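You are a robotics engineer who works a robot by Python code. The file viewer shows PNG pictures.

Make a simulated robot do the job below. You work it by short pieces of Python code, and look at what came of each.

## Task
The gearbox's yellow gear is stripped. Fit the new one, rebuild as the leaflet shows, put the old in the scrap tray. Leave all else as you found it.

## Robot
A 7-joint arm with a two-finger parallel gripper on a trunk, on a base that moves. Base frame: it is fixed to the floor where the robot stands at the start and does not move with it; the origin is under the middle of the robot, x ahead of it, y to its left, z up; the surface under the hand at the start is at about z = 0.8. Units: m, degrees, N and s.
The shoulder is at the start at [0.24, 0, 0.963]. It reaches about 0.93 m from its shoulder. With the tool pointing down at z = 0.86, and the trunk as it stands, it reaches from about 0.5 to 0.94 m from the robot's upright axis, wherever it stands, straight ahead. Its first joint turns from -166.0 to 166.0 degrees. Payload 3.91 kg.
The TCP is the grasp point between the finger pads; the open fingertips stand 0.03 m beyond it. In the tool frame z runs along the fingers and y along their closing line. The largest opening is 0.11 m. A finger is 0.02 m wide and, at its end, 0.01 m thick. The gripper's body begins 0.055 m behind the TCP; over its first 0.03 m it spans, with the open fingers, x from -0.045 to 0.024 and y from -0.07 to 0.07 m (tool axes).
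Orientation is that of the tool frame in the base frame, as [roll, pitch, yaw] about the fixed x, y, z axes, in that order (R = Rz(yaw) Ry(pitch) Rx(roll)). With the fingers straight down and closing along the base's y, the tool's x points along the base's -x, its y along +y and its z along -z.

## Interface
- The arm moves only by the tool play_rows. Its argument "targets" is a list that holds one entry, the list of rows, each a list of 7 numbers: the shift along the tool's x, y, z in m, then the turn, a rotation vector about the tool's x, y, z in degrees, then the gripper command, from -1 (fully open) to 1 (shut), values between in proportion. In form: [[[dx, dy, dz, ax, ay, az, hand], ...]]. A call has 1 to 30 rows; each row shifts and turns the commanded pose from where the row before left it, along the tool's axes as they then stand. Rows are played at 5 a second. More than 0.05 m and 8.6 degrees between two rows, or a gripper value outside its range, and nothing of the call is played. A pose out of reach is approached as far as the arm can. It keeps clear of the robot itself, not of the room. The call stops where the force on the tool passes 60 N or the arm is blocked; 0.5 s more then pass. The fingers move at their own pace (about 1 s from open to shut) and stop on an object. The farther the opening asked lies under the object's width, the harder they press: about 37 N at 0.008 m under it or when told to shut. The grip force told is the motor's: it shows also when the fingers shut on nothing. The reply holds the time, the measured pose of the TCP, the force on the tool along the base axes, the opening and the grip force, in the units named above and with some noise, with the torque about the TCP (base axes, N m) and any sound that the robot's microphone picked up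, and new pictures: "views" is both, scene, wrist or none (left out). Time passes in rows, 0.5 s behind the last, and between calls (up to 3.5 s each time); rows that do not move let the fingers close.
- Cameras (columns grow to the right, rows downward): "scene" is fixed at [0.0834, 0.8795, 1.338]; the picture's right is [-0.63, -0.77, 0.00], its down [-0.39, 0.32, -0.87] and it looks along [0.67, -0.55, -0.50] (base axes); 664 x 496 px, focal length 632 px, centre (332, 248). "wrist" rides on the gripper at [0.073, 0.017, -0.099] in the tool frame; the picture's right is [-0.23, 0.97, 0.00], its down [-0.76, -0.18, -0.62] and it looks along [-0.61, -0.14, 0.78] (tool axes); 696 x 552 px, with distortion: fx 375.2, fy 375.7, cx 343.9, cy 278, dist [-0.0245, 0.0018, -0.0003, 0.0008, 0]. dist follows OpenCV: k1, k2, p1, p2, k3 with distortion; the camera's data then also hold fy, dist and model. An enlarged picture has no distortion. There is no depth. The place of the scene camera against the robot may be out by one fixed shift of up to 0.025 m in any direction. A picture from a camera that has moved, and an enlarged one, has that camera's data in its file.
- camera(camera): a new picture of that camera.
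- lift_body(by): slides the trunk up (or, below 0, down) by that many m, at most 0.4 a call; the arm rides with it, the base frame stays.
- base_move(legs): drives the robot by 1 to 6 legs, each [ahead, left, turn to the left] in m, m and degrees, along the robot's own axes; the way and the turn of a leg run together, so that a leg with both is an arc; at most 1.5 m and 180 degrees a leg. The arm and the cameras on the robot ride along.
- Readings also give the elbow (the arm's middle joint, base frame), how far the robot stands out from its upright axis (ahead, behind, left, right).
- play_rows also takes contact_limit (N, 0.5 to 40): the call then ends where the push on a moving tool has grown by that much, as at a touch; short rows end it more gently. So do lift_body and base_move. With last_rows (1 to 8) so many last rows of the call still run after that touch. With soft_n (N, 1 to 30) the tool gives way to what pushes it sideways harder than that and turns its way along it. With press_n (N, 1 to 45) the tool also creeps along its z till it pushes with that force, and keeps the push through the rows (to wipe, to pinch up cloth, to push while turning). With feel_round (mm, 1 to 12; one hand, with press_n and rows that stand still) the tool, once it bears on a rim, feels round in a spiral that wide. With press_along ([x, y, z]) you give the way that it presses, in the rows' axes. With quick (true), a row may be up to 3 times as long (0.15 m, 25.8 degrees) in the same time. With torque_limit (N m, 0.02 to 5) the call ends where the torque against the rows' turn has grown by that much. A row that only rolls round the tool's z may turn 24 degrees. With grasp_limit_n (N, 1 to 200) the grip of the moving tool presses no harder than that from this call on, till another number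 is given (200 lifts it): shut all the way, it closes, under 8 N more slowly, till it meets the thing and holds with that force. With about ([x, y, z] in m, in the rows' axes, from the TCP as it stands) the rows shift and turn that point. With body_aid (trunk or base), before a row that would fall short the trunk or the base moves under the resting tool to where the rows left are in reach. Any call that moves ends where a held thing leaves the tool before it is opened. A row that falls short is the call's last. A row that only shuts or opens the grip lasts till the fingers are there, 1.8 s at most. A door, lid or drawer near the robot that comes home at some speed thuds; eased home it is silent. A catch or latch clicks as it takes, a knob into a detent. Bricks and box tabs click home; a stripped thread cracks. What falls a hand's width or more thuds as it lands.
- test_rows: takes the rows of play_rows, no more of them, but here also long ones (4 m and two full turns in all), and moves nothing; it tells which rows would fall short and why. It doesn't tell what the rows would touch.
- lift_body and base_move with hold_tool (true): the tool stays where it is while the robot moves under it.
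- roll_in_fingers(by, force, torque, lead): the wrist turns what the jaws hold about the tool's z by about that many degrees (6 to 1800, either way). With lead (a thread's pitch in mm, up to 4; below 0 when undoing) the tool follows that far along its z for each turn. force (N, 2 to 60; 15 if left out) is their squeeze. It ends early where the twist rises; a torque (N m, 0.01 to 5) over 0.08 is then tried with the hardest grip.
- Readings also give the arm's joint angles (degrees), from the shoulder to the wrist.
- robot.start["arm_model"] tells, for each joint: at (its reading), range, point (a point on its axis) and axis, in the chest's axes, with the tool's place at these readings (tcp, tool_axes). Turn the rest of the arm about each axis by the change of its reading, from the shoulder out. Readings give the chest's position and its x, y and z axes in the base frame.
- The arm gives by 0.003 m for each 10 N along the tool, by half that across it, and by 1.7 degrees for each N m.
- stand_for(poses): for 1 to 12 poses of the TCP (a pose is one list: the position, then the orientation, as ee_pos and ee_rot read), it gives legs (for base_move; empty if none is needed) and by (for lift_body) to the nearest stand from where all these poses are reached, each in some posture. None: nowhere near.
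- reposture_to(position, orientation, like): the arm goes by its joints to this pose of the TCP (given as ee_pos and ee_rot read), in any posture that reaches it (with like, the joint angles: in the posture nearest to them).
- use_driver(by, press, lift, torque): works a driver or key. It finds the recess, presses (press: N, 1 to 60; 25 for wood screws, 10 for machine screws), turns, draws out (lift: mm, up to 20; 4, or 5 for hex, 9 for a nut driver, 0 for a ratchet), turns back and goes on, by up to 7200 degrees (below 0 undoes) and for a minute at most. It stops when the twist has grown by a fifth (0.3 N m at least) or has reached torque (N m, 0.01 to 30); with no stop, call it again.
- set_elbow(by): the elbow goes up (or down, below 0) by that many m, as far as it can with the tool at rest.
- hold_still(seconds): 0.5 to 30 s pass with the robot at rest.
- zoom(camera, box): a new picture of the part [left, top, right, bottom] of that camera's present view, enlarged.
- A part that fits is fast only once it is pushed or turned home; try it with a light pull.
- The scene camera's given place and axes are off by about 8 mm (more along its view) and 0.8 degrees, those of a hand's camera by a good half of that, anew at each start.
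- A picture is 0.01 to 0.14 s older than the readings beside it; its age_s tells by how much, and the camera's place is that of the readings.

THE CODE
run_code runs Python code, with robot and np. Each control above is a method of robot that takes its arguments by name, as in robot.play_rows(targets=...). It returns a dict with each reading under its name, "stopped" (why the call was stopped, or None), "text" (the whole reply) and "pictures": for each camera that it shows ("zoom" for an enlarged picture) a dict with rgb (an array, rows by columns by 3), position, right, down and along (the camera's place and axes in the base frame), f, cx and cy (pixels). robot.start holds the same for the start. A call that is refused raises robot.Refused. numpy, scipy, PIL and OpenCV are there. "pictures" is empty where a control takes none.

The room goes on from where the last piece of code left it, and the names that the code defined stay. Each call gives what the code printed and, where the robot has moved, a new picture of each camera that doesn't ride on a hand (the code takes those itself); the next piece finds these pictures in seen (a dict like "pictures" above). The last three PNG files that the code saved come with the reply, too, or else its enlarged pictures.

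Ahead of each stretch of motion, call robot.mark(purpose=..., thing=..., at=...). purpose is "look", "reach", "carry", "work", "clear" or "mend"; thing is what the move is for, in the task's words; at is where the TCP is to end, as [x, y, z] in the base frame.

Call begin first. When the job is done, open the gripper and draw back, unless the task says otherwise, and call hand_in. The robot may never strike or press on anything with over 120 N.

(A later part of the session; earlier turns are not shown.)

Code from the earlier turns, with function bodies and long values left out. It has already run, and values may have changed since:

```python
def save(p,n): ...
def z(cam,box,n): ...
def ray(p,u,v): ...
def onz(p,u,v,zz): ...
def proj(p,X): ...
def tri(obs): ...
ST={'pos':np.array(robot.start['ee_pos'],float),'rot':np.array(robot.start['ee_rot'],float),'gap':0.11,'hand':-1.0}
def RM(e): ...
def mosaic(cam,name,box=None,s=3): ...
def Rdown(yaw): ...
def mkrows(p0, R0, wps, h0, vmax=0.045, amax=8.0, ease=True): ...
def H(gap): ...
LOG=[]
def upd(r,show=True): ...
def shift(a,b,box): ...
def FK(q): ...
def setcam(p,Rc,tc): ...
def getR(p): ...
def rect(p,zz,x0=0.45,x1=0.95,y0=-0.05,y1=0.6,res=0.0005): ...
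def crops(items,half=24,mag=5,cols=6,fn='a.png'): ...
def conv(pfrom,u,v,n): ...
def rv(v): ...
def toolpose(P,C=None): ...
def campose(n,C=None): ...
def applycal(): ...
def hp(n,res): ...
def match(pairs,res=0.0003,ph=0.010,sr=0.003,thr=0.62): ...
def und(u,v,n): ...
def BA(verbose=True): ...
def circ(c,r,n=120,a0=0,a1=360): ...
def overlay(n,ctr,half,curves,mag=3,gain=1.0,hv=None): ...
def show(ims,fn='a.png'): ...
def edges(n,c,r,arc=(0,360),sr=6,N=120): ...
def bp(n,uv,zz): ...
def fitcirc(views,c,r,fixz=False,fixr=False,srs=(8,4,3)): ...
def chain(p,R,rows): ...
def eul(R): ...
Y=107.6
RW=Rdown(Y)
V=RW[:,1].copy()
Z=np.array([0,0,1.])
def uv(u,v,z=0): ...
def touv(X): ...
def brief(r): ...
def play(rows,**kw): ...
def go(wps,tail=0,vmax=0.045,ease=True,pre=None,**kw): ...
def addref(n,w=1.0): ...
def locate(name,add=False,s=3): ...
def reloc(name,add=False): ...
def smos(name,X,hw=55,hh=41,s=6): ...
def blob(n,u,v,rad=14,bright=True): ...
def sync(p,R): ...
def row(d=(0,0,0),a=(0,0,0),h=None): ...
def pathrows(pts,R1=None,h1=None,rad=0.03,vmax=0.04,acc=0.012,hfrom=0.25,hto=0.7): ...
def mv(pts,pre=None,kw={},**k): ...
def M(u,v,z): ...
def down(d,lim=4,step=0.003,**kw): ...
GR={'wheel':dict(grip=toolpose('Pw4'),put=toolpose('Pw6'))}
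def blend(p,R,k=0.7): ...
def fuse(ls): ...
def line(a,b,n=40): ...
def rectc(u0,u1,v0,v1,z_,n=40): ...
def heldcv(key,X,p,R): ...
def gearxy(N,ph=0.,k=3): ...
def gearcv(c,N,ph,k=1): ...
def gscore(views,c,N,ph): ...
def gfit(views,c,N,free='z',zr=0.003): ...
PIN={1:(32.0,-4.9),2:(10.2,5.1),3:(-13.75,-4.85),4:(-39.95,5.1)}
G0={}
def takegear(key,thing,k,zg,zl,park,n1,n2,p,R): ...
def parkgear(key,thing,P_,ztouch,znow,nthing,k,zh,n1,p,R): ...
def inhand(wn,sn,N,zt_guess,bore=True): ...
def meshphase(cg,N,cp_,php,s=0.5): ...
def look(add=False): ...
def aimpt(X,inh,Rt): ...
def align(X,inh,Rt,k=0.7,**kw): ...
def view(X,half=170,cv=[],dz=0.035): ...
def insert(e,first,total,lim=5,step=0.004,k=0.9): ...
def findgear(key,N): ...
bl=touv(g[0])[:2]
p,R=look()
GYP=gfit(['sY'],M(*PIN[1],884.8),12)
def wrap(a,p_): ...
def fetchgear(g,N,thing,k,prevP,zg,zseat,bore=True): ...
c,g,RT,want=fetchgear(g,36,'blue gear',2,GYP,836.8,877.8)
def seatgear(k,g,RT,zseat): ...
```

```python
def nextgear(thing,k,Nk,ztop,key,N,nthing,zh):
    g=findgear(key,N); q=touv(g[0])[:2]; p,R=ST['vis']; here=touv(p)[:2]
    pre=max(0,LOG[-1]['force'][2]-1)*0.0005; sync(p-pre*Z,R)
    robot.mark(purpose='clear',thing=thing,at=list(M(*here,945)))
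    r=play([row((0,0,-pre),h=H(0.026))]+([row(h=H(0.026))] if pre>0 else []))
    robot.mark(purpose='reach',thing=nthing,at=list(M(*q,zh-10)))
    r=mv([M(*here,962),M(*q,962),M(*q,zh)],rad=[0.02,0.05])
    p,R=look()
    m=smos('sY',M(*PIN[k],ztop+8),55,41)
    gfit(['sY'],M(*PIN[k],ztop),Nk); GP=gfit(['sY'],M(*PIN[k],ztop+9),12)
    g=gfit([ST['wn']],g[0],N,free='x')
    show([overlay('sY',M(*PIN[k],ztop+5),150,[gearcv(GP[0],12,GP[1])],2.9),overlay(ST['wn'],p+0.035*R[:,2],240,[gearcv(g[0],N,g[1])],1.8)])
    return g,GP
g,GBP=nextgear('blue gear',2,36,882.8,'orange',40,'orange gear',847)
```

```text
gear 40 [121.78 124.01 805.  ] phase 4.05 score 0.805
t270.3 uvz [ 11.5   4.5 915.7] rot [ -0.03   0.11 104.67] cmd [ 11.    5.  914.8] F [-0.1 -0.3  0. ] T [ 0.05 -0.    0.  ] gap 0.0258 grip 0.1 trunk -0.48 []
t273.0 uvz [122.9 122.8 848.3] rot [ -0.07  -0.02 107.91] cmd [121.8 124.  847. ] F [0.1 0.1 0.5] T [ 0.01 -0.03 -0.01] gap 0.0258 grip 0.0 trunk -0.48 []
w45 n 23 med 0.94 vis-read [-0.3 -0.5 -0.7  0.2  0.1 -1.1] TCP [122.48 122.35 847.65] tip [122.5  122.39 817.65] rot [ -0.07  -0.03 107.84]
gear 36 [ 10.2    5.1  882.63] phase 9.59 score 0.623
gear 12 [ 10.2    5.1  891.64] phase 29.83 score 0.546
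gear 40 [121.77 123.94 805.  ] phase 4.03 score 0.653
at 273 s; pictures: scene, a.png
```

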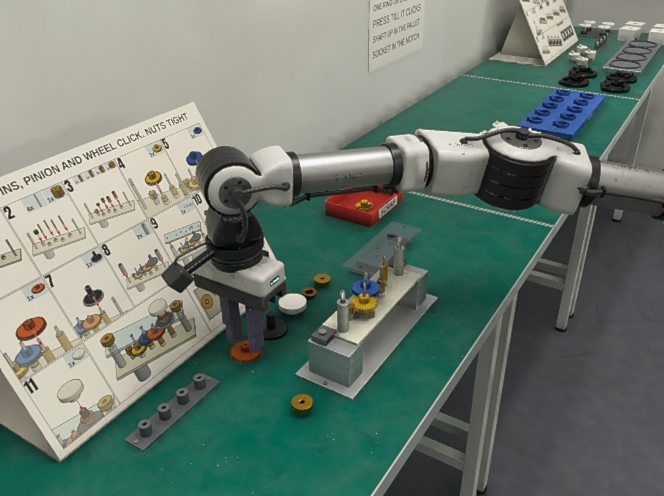

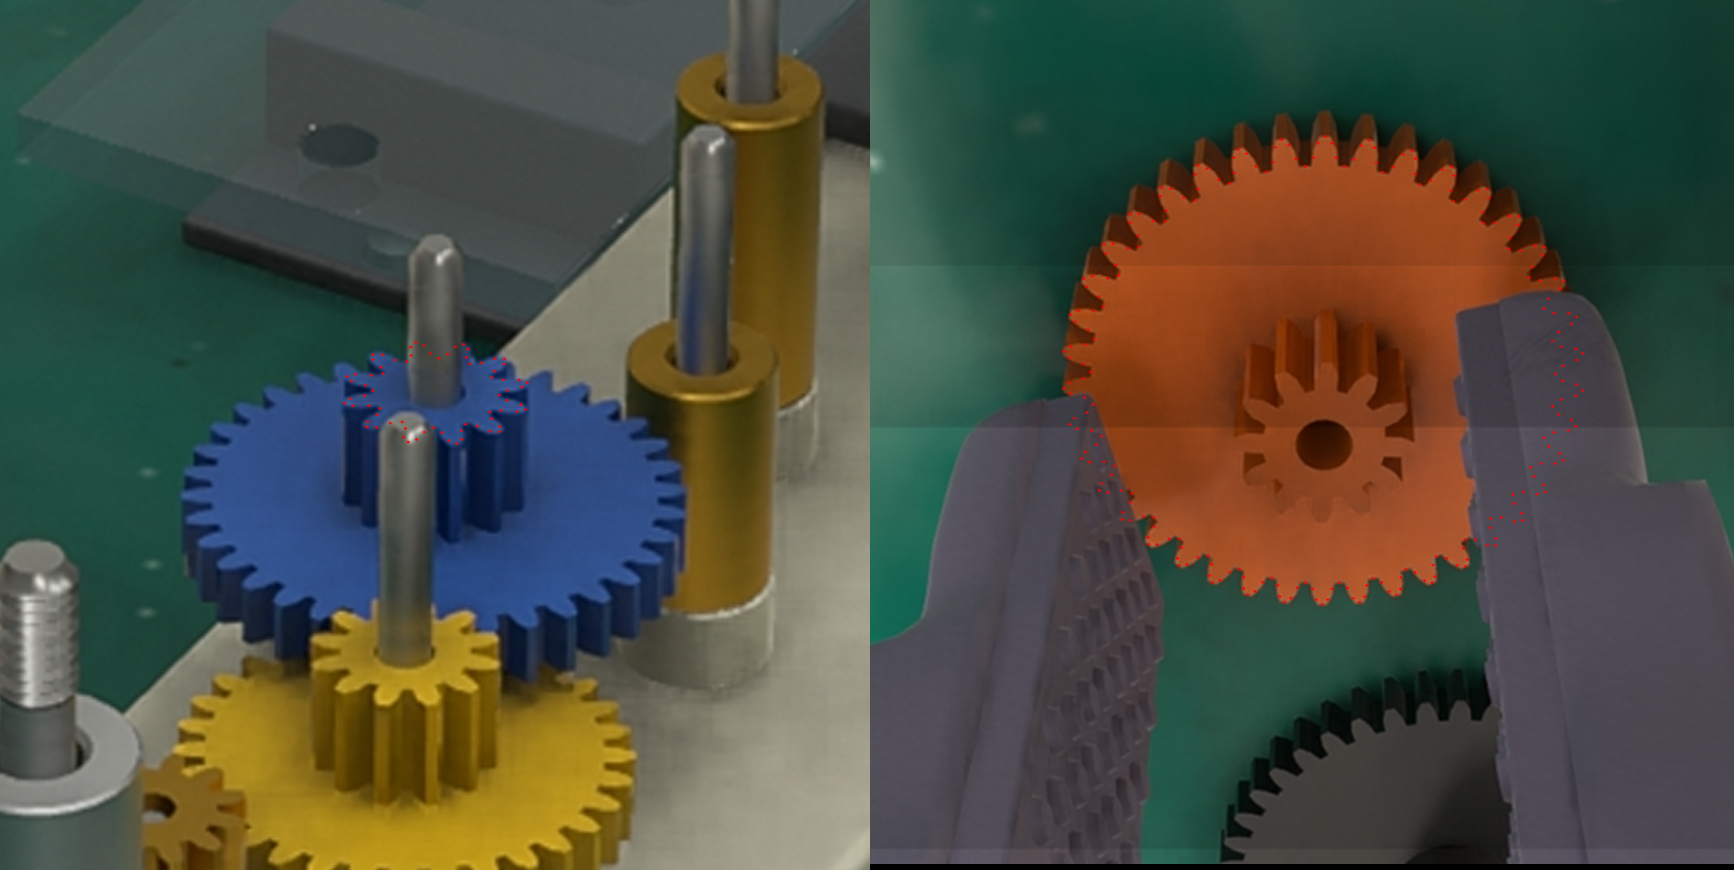

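```python
print(LOG[-1]['elbow'],LOG[-1]['joint angles'])
PIN[3]=(-13.65,-4.87)
c,g,RT,want=fetchgear(g,40,'orange gear',3,GBP,836.8,884.8)
```

```text
[0.5101, 0.2349, 1.0192] [-35.6, 99.6, -96.7, 35.5, -79.0, 93.9, -36.9]
t275.0 uvz [122.2 124.4 837.1] rot [  0.02  -0.01 107.28] cmd [121.8 123.9 836.8] F [ 0.2  0.2 -0.1] T [-0.01  0.02 -0.02] gap 0.0101 grip 37.2 trunk -0.48 []
want 6.937775616980417 [  0.     0.   110.51]
t277.9 uvz [-15.5  -3.5 947.6] rot [  0.17  -0.14 110.29] cmd [-13.6  -4.9 947.7] F [ 0.4 -0.4  0.6] T [ 0.03 -0.    0.01] gap 0.0101 grip 37.2 trunk -0.48 []
w46 n 275 med 0.27 vis-read [-0.2  0.4 -0.9  0.6  0.4  0.3] TCP [-15.13  -3.65 946.68] tip [-15.04  -3.74 916.68] rot [  0.18  -0.19 110.31]
circle [580.051  393.1988 923.885    2.2019] med 0.017287016284288963
bore in tool [-0.4528 -0.1104 22.7988]
gear 40 [-15.3   -3.81 915.23] phase 6.91 score 0.433
gear in tool [-0.2657 -0.0737 31.455 ] rel phase 4.6017460534215076
at 278 s; pictures: scene, a.png
```

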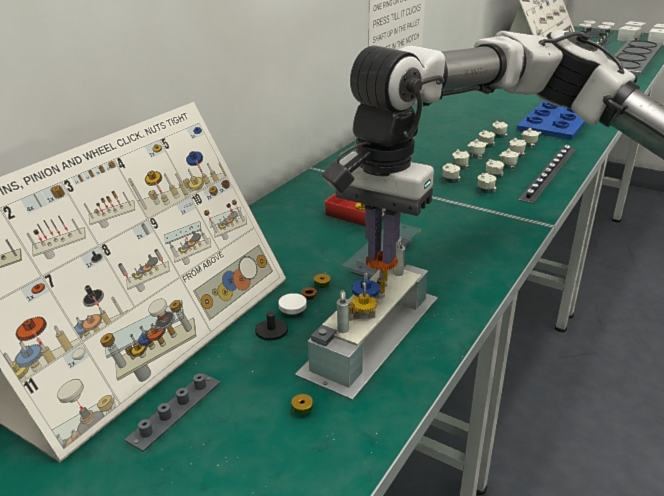

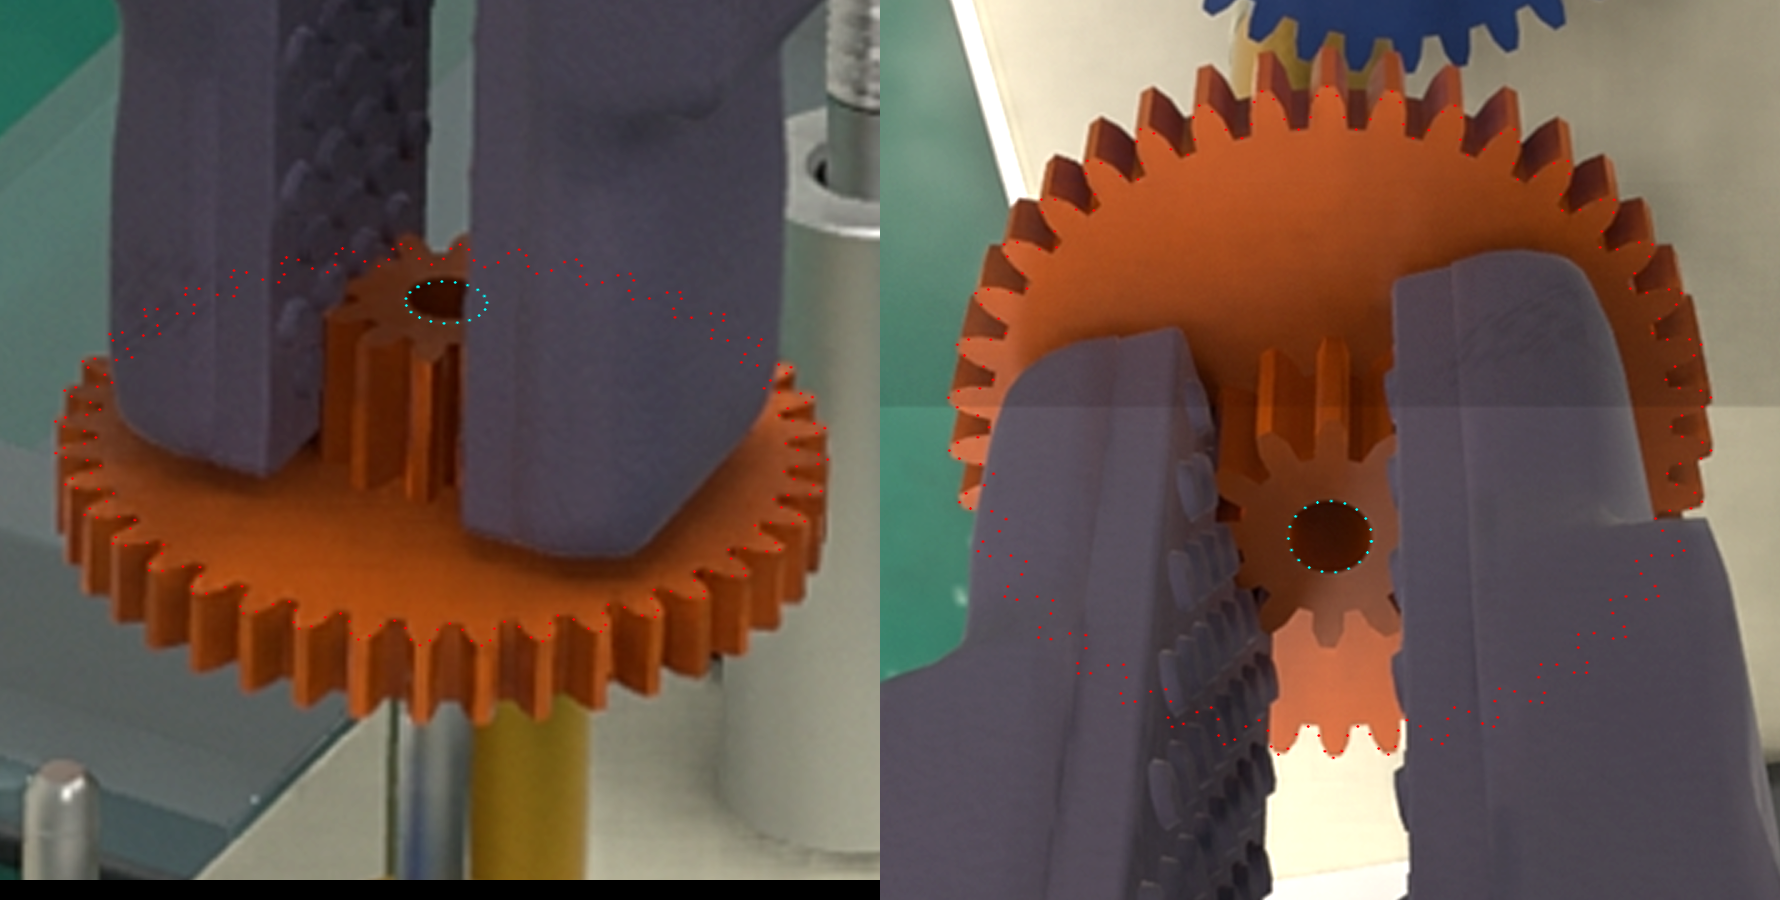

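```python
INH=seatgear(3,g,RT,884.8)
```

```text
t278.8 uvz [-12.8  -5.1 944.1] rot [  0.2   -0.22 110.83] cmd [-13.4  -4.8 942.8] F [-0.3 -0.1  1.3] T [-0.02 -0.01 -0.03] gap 0.0101 grip 36.6 trunk -0.48 []
w47 n 269 med 0.23 vis-read [ 0.5 -0.1 -1.  -0.  -0.4 -0.3] TCP [-13.11  -4.72 943.15] tip [-13.    -4.82 913.15] rot [  0.18  -0.21 110.82]
ERR mm [ 0.4  -0.03  0.39]
t280.8 uvz [-13.8  -4.9 921.5] rot [  0.19  -0.23 110.8 ] cmd [-13.5  -4.7 919.8] F [-1.2 -0.2  2.6] T [ 0.01 -0.03 -0.01] gap 0.0101 grip 37.2 trunk -0.48 []
w48 n 228 med 0.25 vis-read [ 0.1  0.1 -0.1  0.6 -1.   0.3] TCP [-13.76  -4.79 921.35] tip [-13.64  -4.86 891.35] rot [  0.12  -0.24 110.81]
bottom [-13.8787  -4.9317 884.8896] want 884.8
at 281 s; pictures: scene, a.png
```

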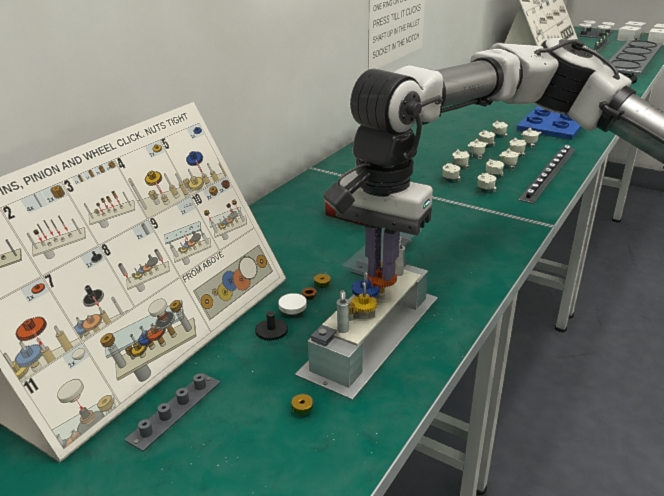

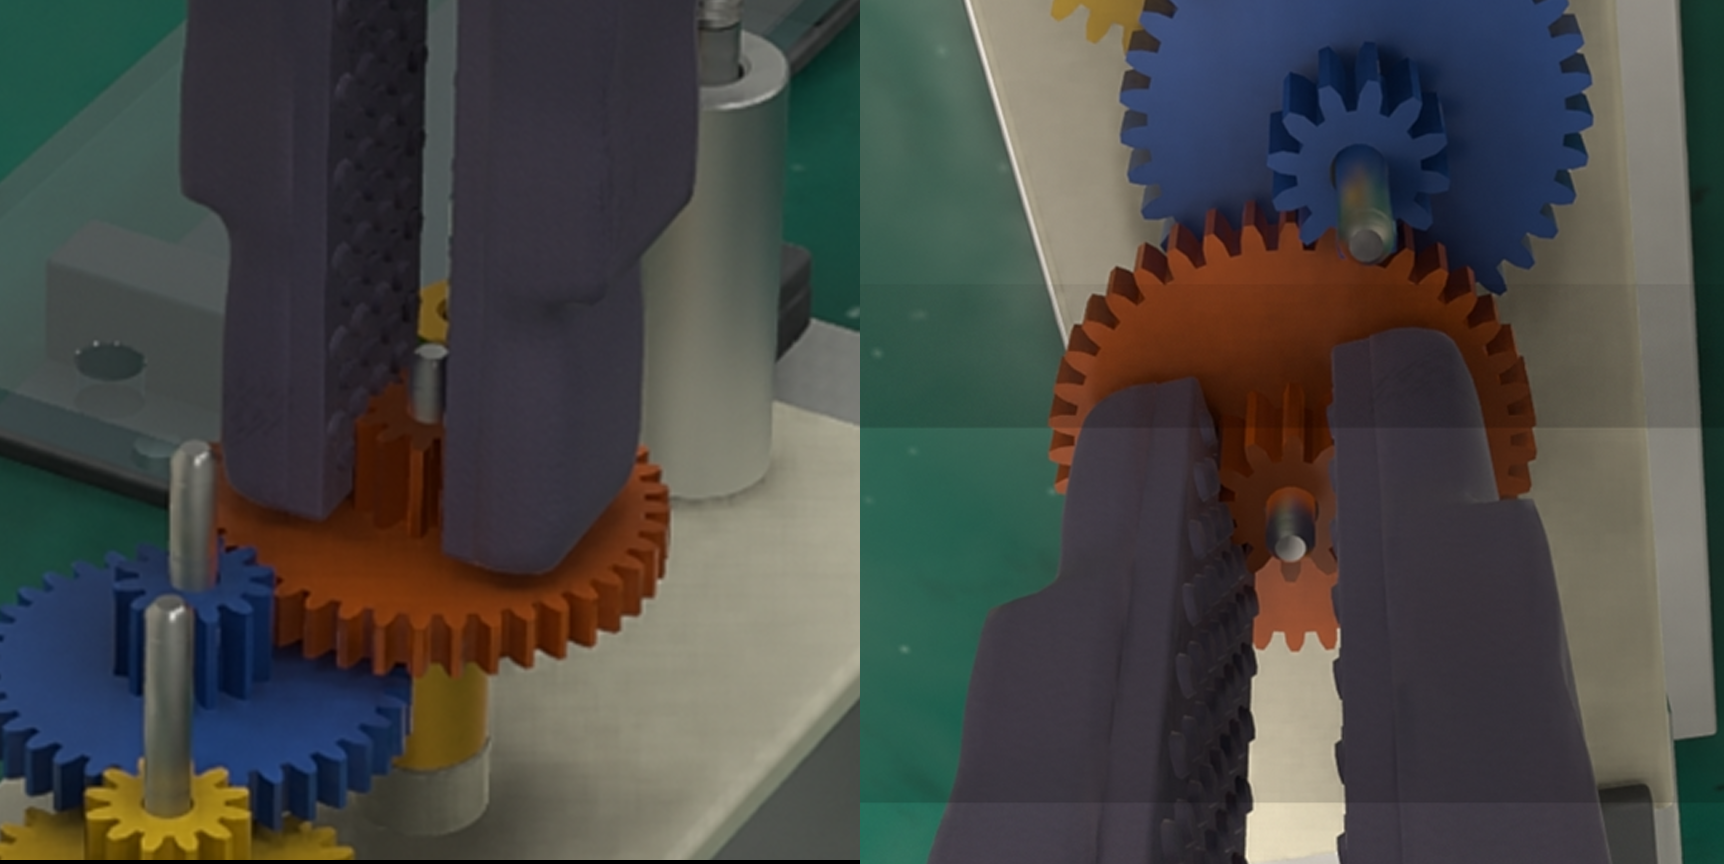

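```python
g,GOP=nextgear('orange gear',3,40,889.8,'black',44,'black gear',852)
```

```text
gear 44 [ 65.8  123.83 805.  ] phase 4.97 score 0.641
t281.8 uvz [-13.6  -4.6 920.8] rot [  0.1   -0.2  110.82] cmd [-13.8  -4.8 921.3] F [ 0.1 -0.7  0.5] T [ 0.01  0.01 -0.02] gap 0.0261 grip 0.0 trunk -0.48 []
t284.4 uvz [ 66.3 122.8 854.2] rot [ -0.19   0.03 107.51] cmd [ 65.8 123.8 852. ] F [0.4 1.  0. ] T [-0.01 -0.01 -0.02] gap 0.0261 grip 0.1 trunk -0.48 []
w49 n 7 med 0.8 vis-read [ 0.3 -0.3 -0.8  0.1 -0.8 -1.4] TCP [ 65.95 123.07 853.33] tip [ 65.92 123.19 823.33] rot [ -0.24   0.04 107.44]
gear 40 [-13.65  -4.87 889.98] phase 6.44 score 0.628
gear 12 [-13.65  -4.87 898.96] phase 5.08 score 0.613
gear 44 [ 65.74 123.72 805.  ] phase 4.86 score 0.586
at 284 s; pictures: scene, a.png
```

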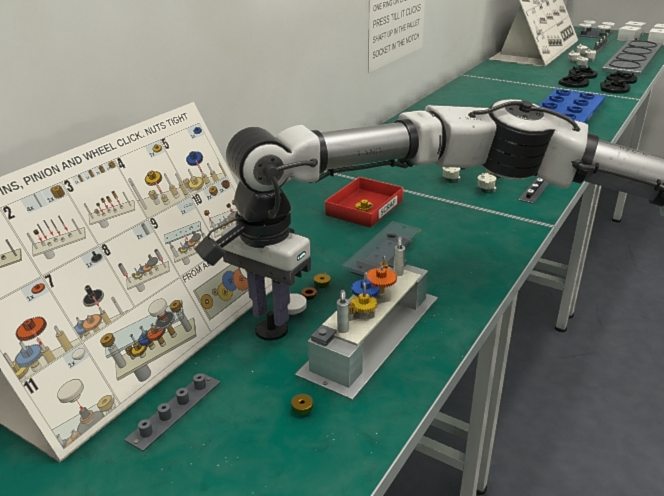

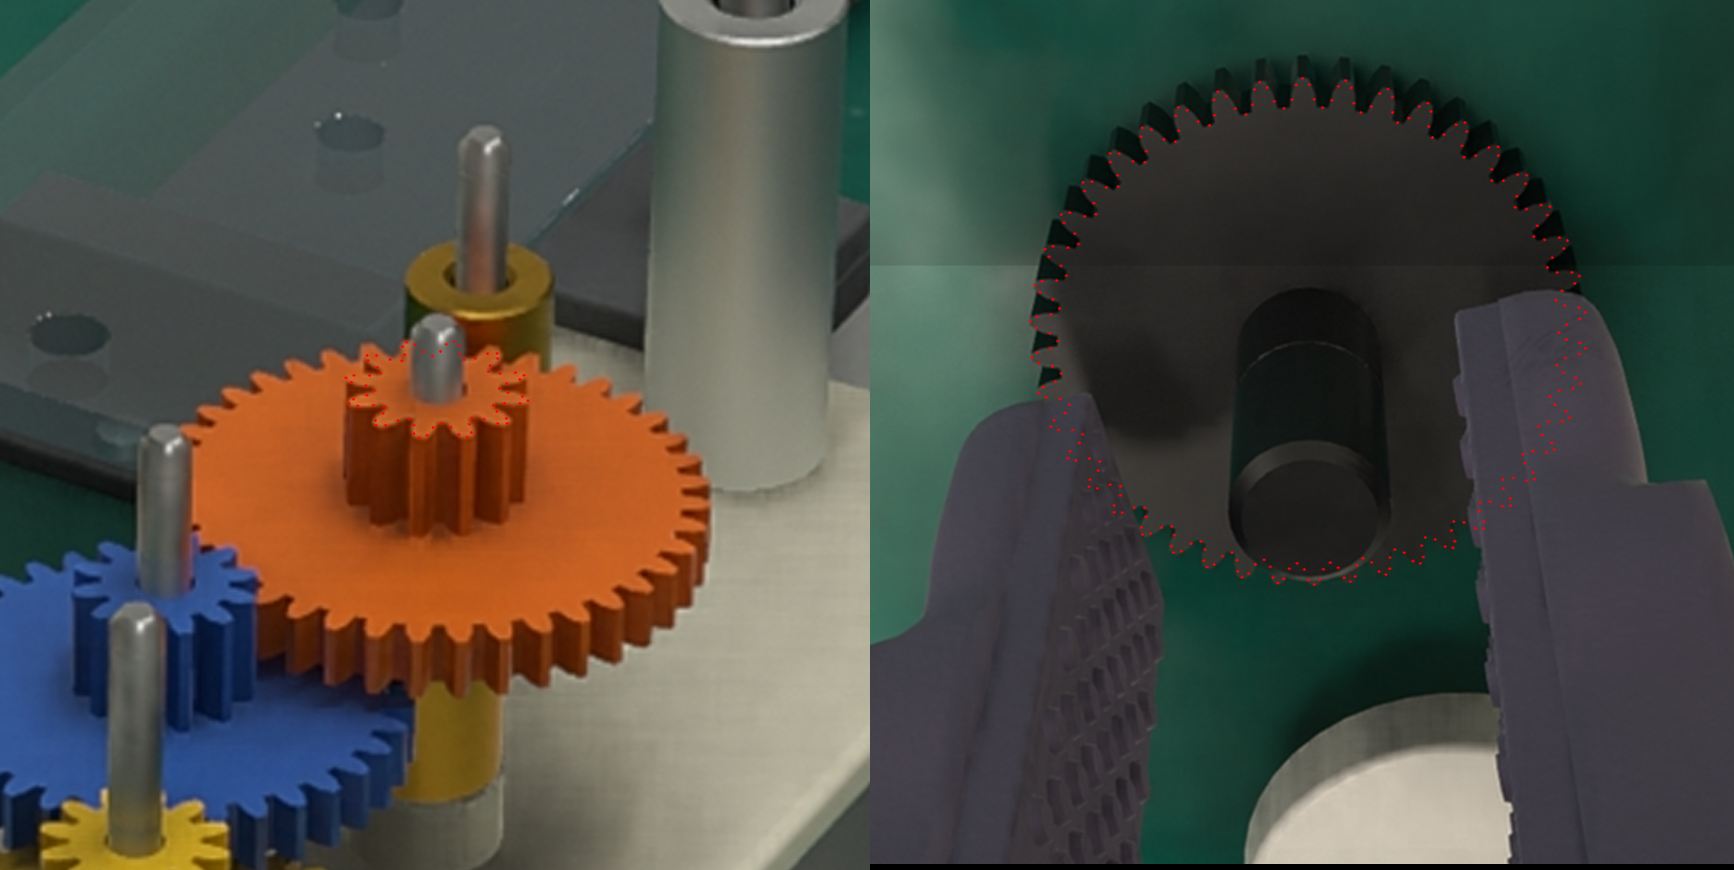

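```python
PIN[4]=(-39.85,5.1)
c,g,RT,want=fetchgear(g,44,'black gear',4,GOP,839,891.7,bore=False)
```

```text
t286.5 uvz [ 66.1 125.  838. ] rot [ -0.21   0.02 107.5 ] cmd [ 65.7 123.7 839. ] F [ 0.4 -0.2 -0.2] T [-0.01 -0.   -0.02] gap 0.0109 grip 37.2 trunk -0.48 []
want 2.53028542619821 [  0.     0.   105.27]
t289.1 uvz [-39.7   4.7 949.8] rot [  0.13   0.11 105.34] cmd [-39.9   5.1 949.9] F [-1.  -0.5 -0.2] T [ 0.04 -0.02 -0.02] gap 0.0108 grip 37.3 trunk -0.48 []
w50 n 278 med 0.28 vis-read [-0.2 -0.2 -0.7 -1.1 -0.6  0.5] TCP [-39.78   4.44 949.12] tip [-39.87   4.38 919.12] rot [  0.11   0.18 105.37]
gear 44 [-40.17   4.37 915.32] phase 4.49 score 0.308
gear in tool [-0.2862  0.0097 33.8046] rel phase 5.488333866180229
at 289 s; pictures: scene, a.png
```

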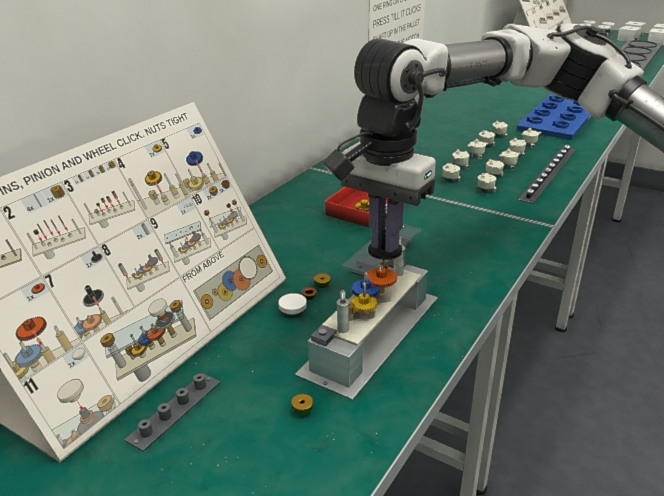

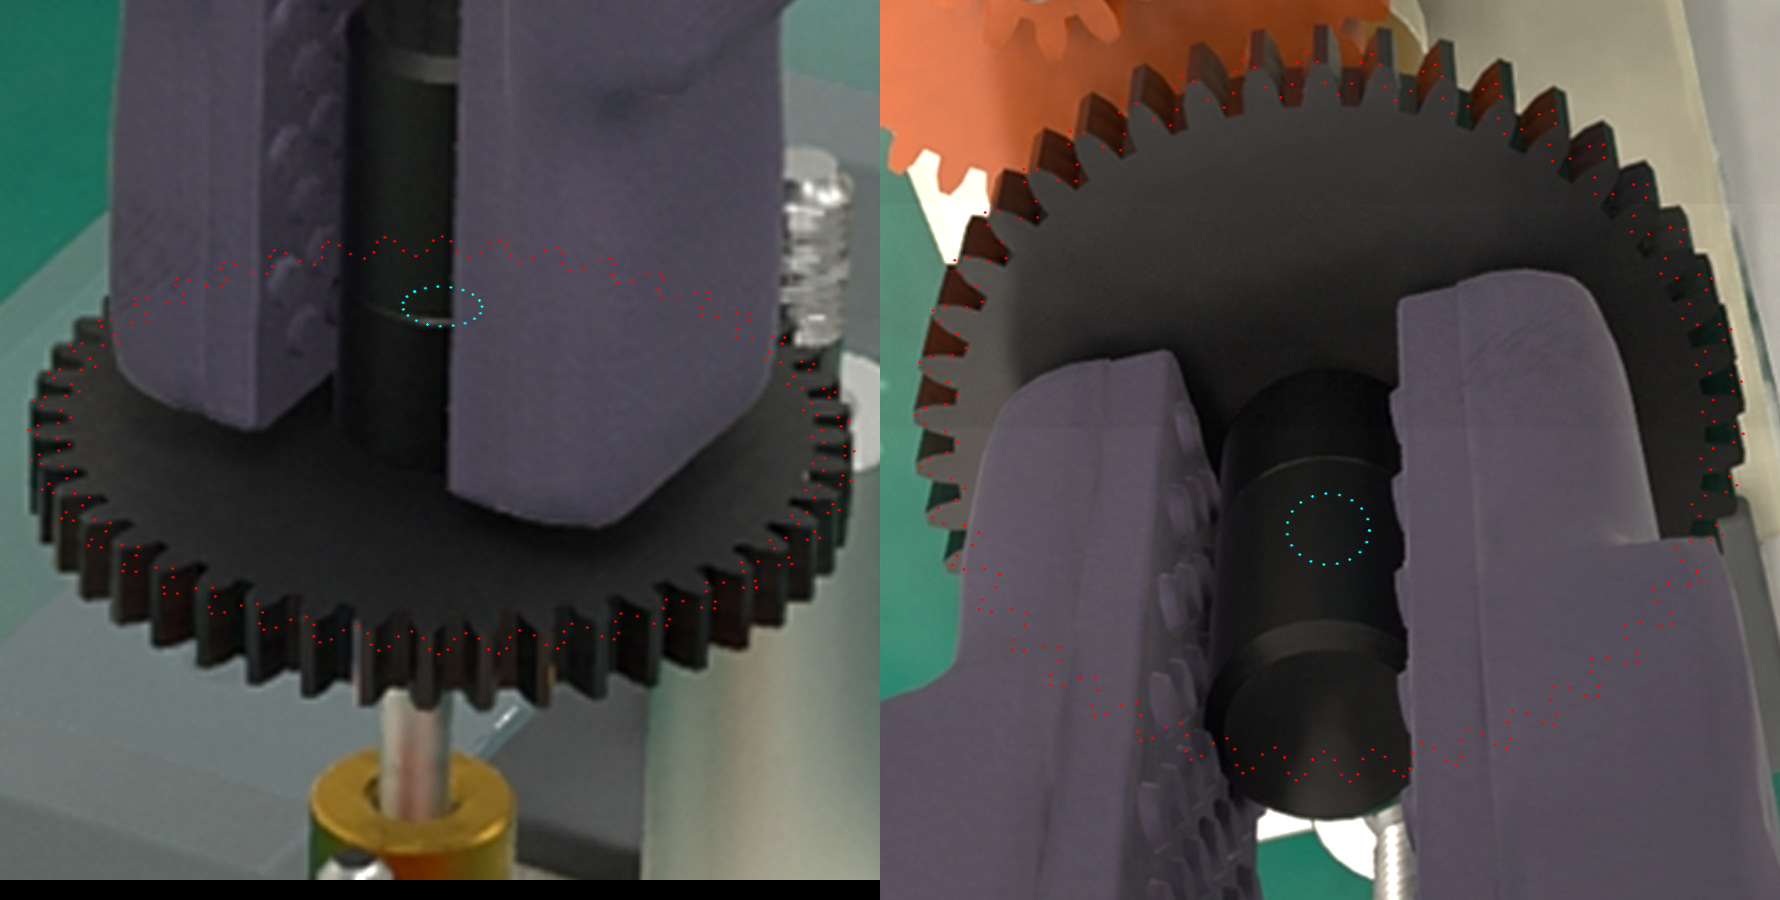

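```python
p,R=ST['vis']
best=max((gscore(['w50','s50'],p+R@np.array([dx,0,dz]),44,ph),dx,dz,ph) for dx in np.arange(-0.001,0.0011,0.0003) for dz in np.arange(0.0315,0.0341,0.0003) for ph in np.arange(1,4.1,0.5)); print(best)
g=gfit(['w50','s50'],p+R@np.array([best[1],0,best[2]]),44,free='xz',zr=0); print(R.T@(g[0]-p)*1000)
cv=[gearcv(g[0],44,g[1]),circ(g[0]+0.026*Z,0.005,30)]
show([overlay('s50',g[0]+0.005*Z,125,cv,3.5,1.5),overlay('w50',g[0],180,cv,2.5,1.5)])
```

```text
(np.float32(0.42220682), np.float64(-0.0004000000000000002), np.float64(0.03270000000000001), np.float64(3.0))
gear 44 [-40.2    4.36 916.58] phase 2.76 score 0.445
[-0.3228  0.0009 32.5411]
at 289 s; pictures: a.png
```

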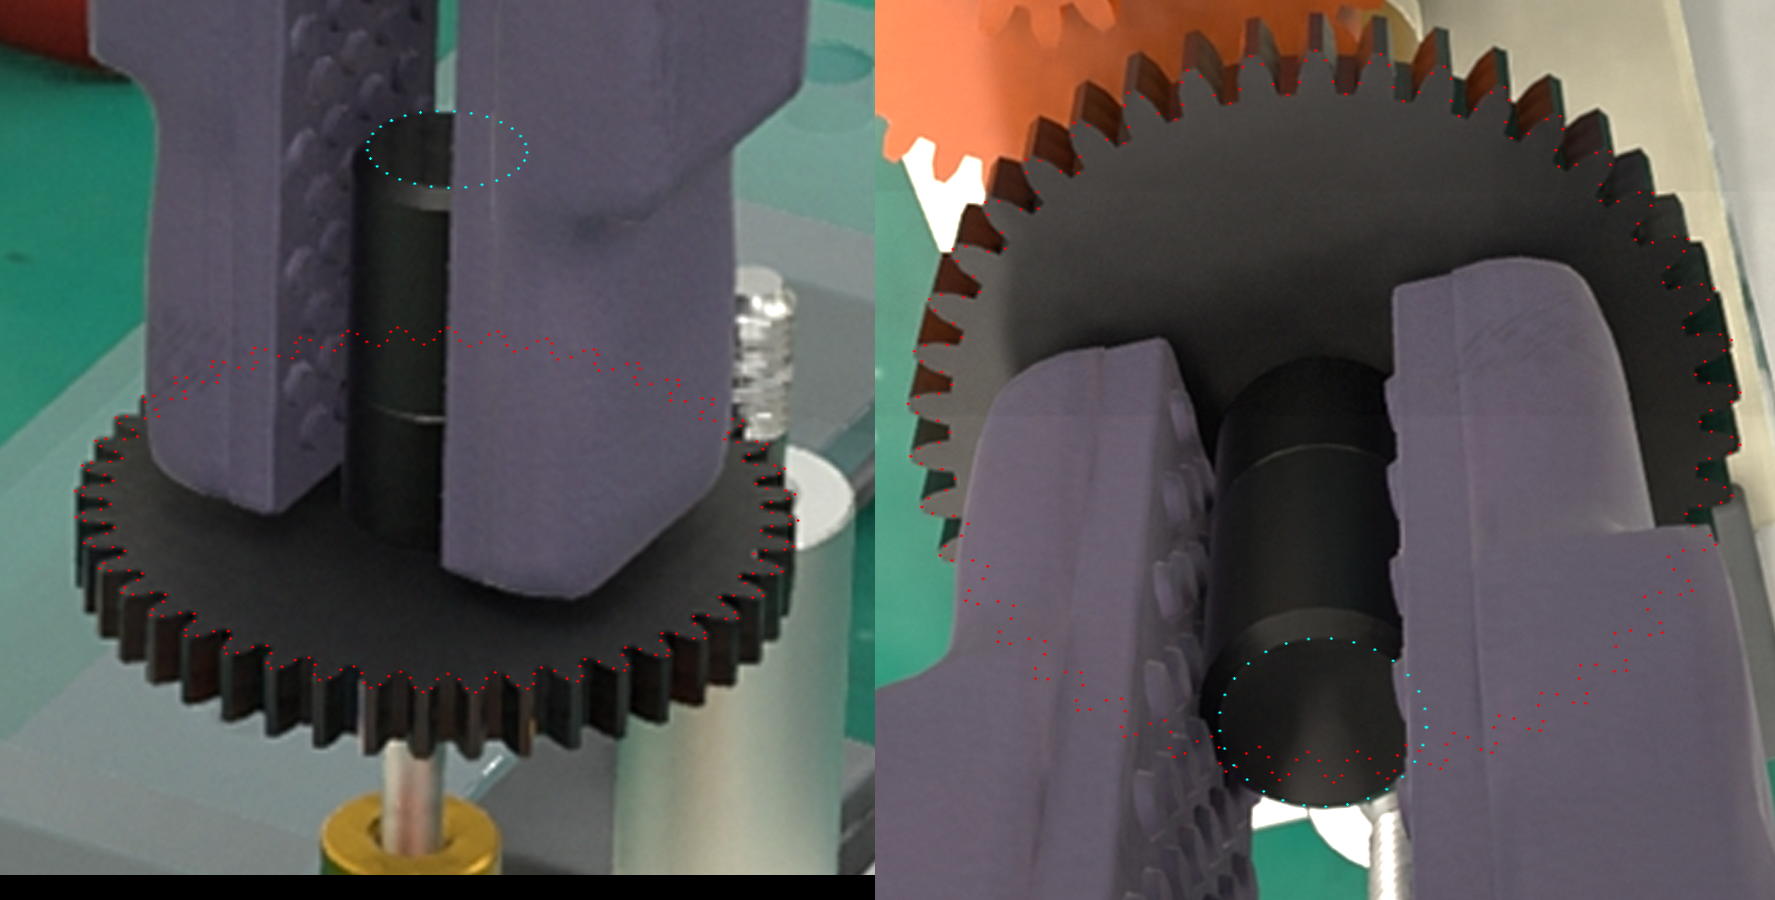

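```python
INH=seatgear(4,g,RT,891.7)
```

```text
t290.1 uvz [-39.    5.9 944.4] rot [  0.09   0.12 105.38] cmd [-39.5   5.1 943.8] F [ 0.3  0.7 -0.2] T [0.01 0.04 0.  ] gap 0.0108 grip 37.1 trunk -0.48 []
w51 n 306 med 0.21 vis-read [ 0.2 -0.6 -0.8 -1.   0.2 -0.2] TCP [-39.66   5.92 943.6 ] tip [-39.75   5.86 913.6 ] rot [  0.11   0.18 105.37]
ERR mm [-0.25  0.73 -0.24]
t291.8 uvz [-39.    5.1 929.2] rot [  0.13   0.07 105.41] cmd [-39.4   5.3 927.7] F [1.1 0.  4.1] T [ 0.01  0.03 -0.03] gap 0.0108 grip 37.2 trunk -0.48 []
w52 n 260 med 0.25 vis-read [-0.1 -0.2  0.1 -0.3 -0.7 -0.6] TCP [-39.19   4.97 929.33] tip [-39.24   4.92 899.33] rot [  0.1    0.1  105.38]
bottom [-39.5732   4.8919 891.7904] want 891.7
at 292 s; pictures: scene, a.png
```

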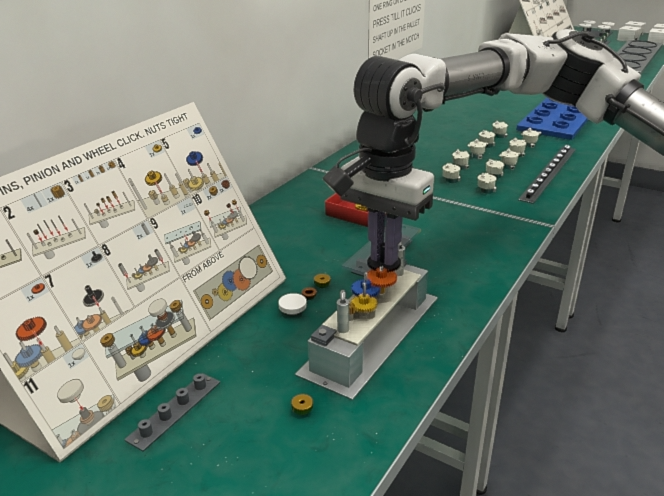

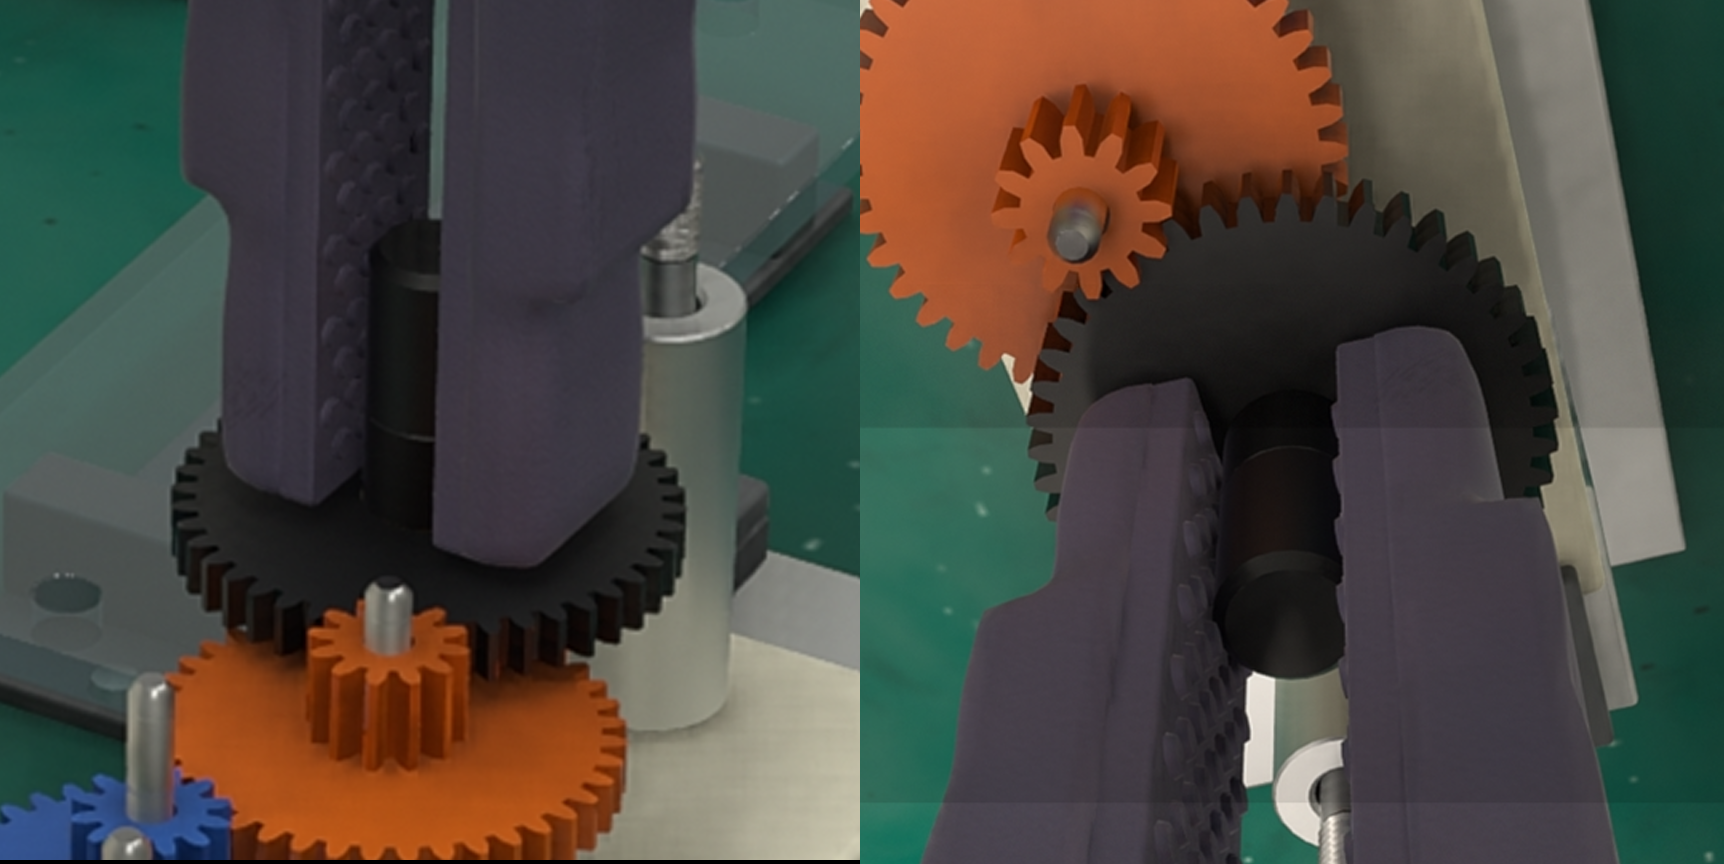

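```python
p,R=ST['vis']; here=touv(p)[:2]; sync(p-0.0015*Z,R)
robot.mark(purpose='clear',thing='black gear',at=list(M(*here,960)))
r=play([row((0,0,-0.0015),h=H(0.026)),row(h=H(0.026))])
q=touv(GR['cover']['put'][0])[:2]
robot.mark(purpose='reach',thing='cover',at=list(M(*q,842.5)))
r=mv([M(*here,975),M(*q,975),M(*q,856)],rad=[0.018,0.05],h1=H(0.07),hfrom=0.2)
p,R=look()
m=smos('sG',M(0,0,885),60,55)
for nm,k,N,z_ in(('black',4,44,896),('orange',3,40,889),('blue',2,36,882),('yellow',1,32,875)):
    print(nm,end=' '); gfit(['sG'],G0[nm][0],N)
def covercv(z0=0.901):
    cv=[]
    for z_ in(906,901):
        cv.append(np.vstack([rectc(-86.1,85.9,-27.9,28.1,z_,70)]+[circ(M(*c_,z_),r_,n_) for c_,r_,n_ in(((75.8,0.05),0.0038,24),((-76.1,0.05),0.0038,24),(PIN[1],0.0033,20),(PIN[2],0.0033,20),(PIN[3],0.0033,20),(PIN[4],0.009,40))]))
    return cv
p0,R0=GR['cover']['grip']; GR['cover']['grip']=(p0-0.0009*V,R0)
cv=[heldcv('cover',c_,*GR['cover']['put']) for c_ in covercv()]
show([overlay('sG',M(0,0,885),260,[],1.6,hv=320),overlay(ST['wn'],p+0.035*R[:,2],420,cv,1.1,hv=520)])
```

```text
t292.5 uvz [-40.3   5.6 928.3] rot [  0.12   0.09 105.36] cmd [-39.2   5.  929.3] F [ 0.1 -0.5  1.1] T [ 0.01  0.03 -0.04] gap 0.0259 grip 0.1 trunk -0.48 []
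t295.3 uvz [-190.1   87.   856.6] rot [ -0.05   0.1  107.52] cmd [-189.3   84.6  856. ] F [ 0.   0.2 -0.5] T [-0.    0.01 -0.02] gap 0.0703 grip 0.0 trunk -0.48 []
w53 n 149 med 0.32 vis-read [-0.1  0.1 -0.  -0.3 -1.   0.3] TCP [-189.9    86.93  856.55] tip [-189.98   86.98  826.55] rot [ -0.1    0.14 107.53]
black gear 44 [-39.95   5.1  896.85] phase 2.76 score 0.553
orange gear 40 [-13.75  -4.85 889.9 ] phase 6.44 score 0.595
blue gear 36 [ 10.2    5.1  882.62] phase 9.63 score 0.522
yellow gear 32 [ 32.    -4.9  875.61] phase 2.06 score 0.61
at 295 s; pictures: scene, a.png
```

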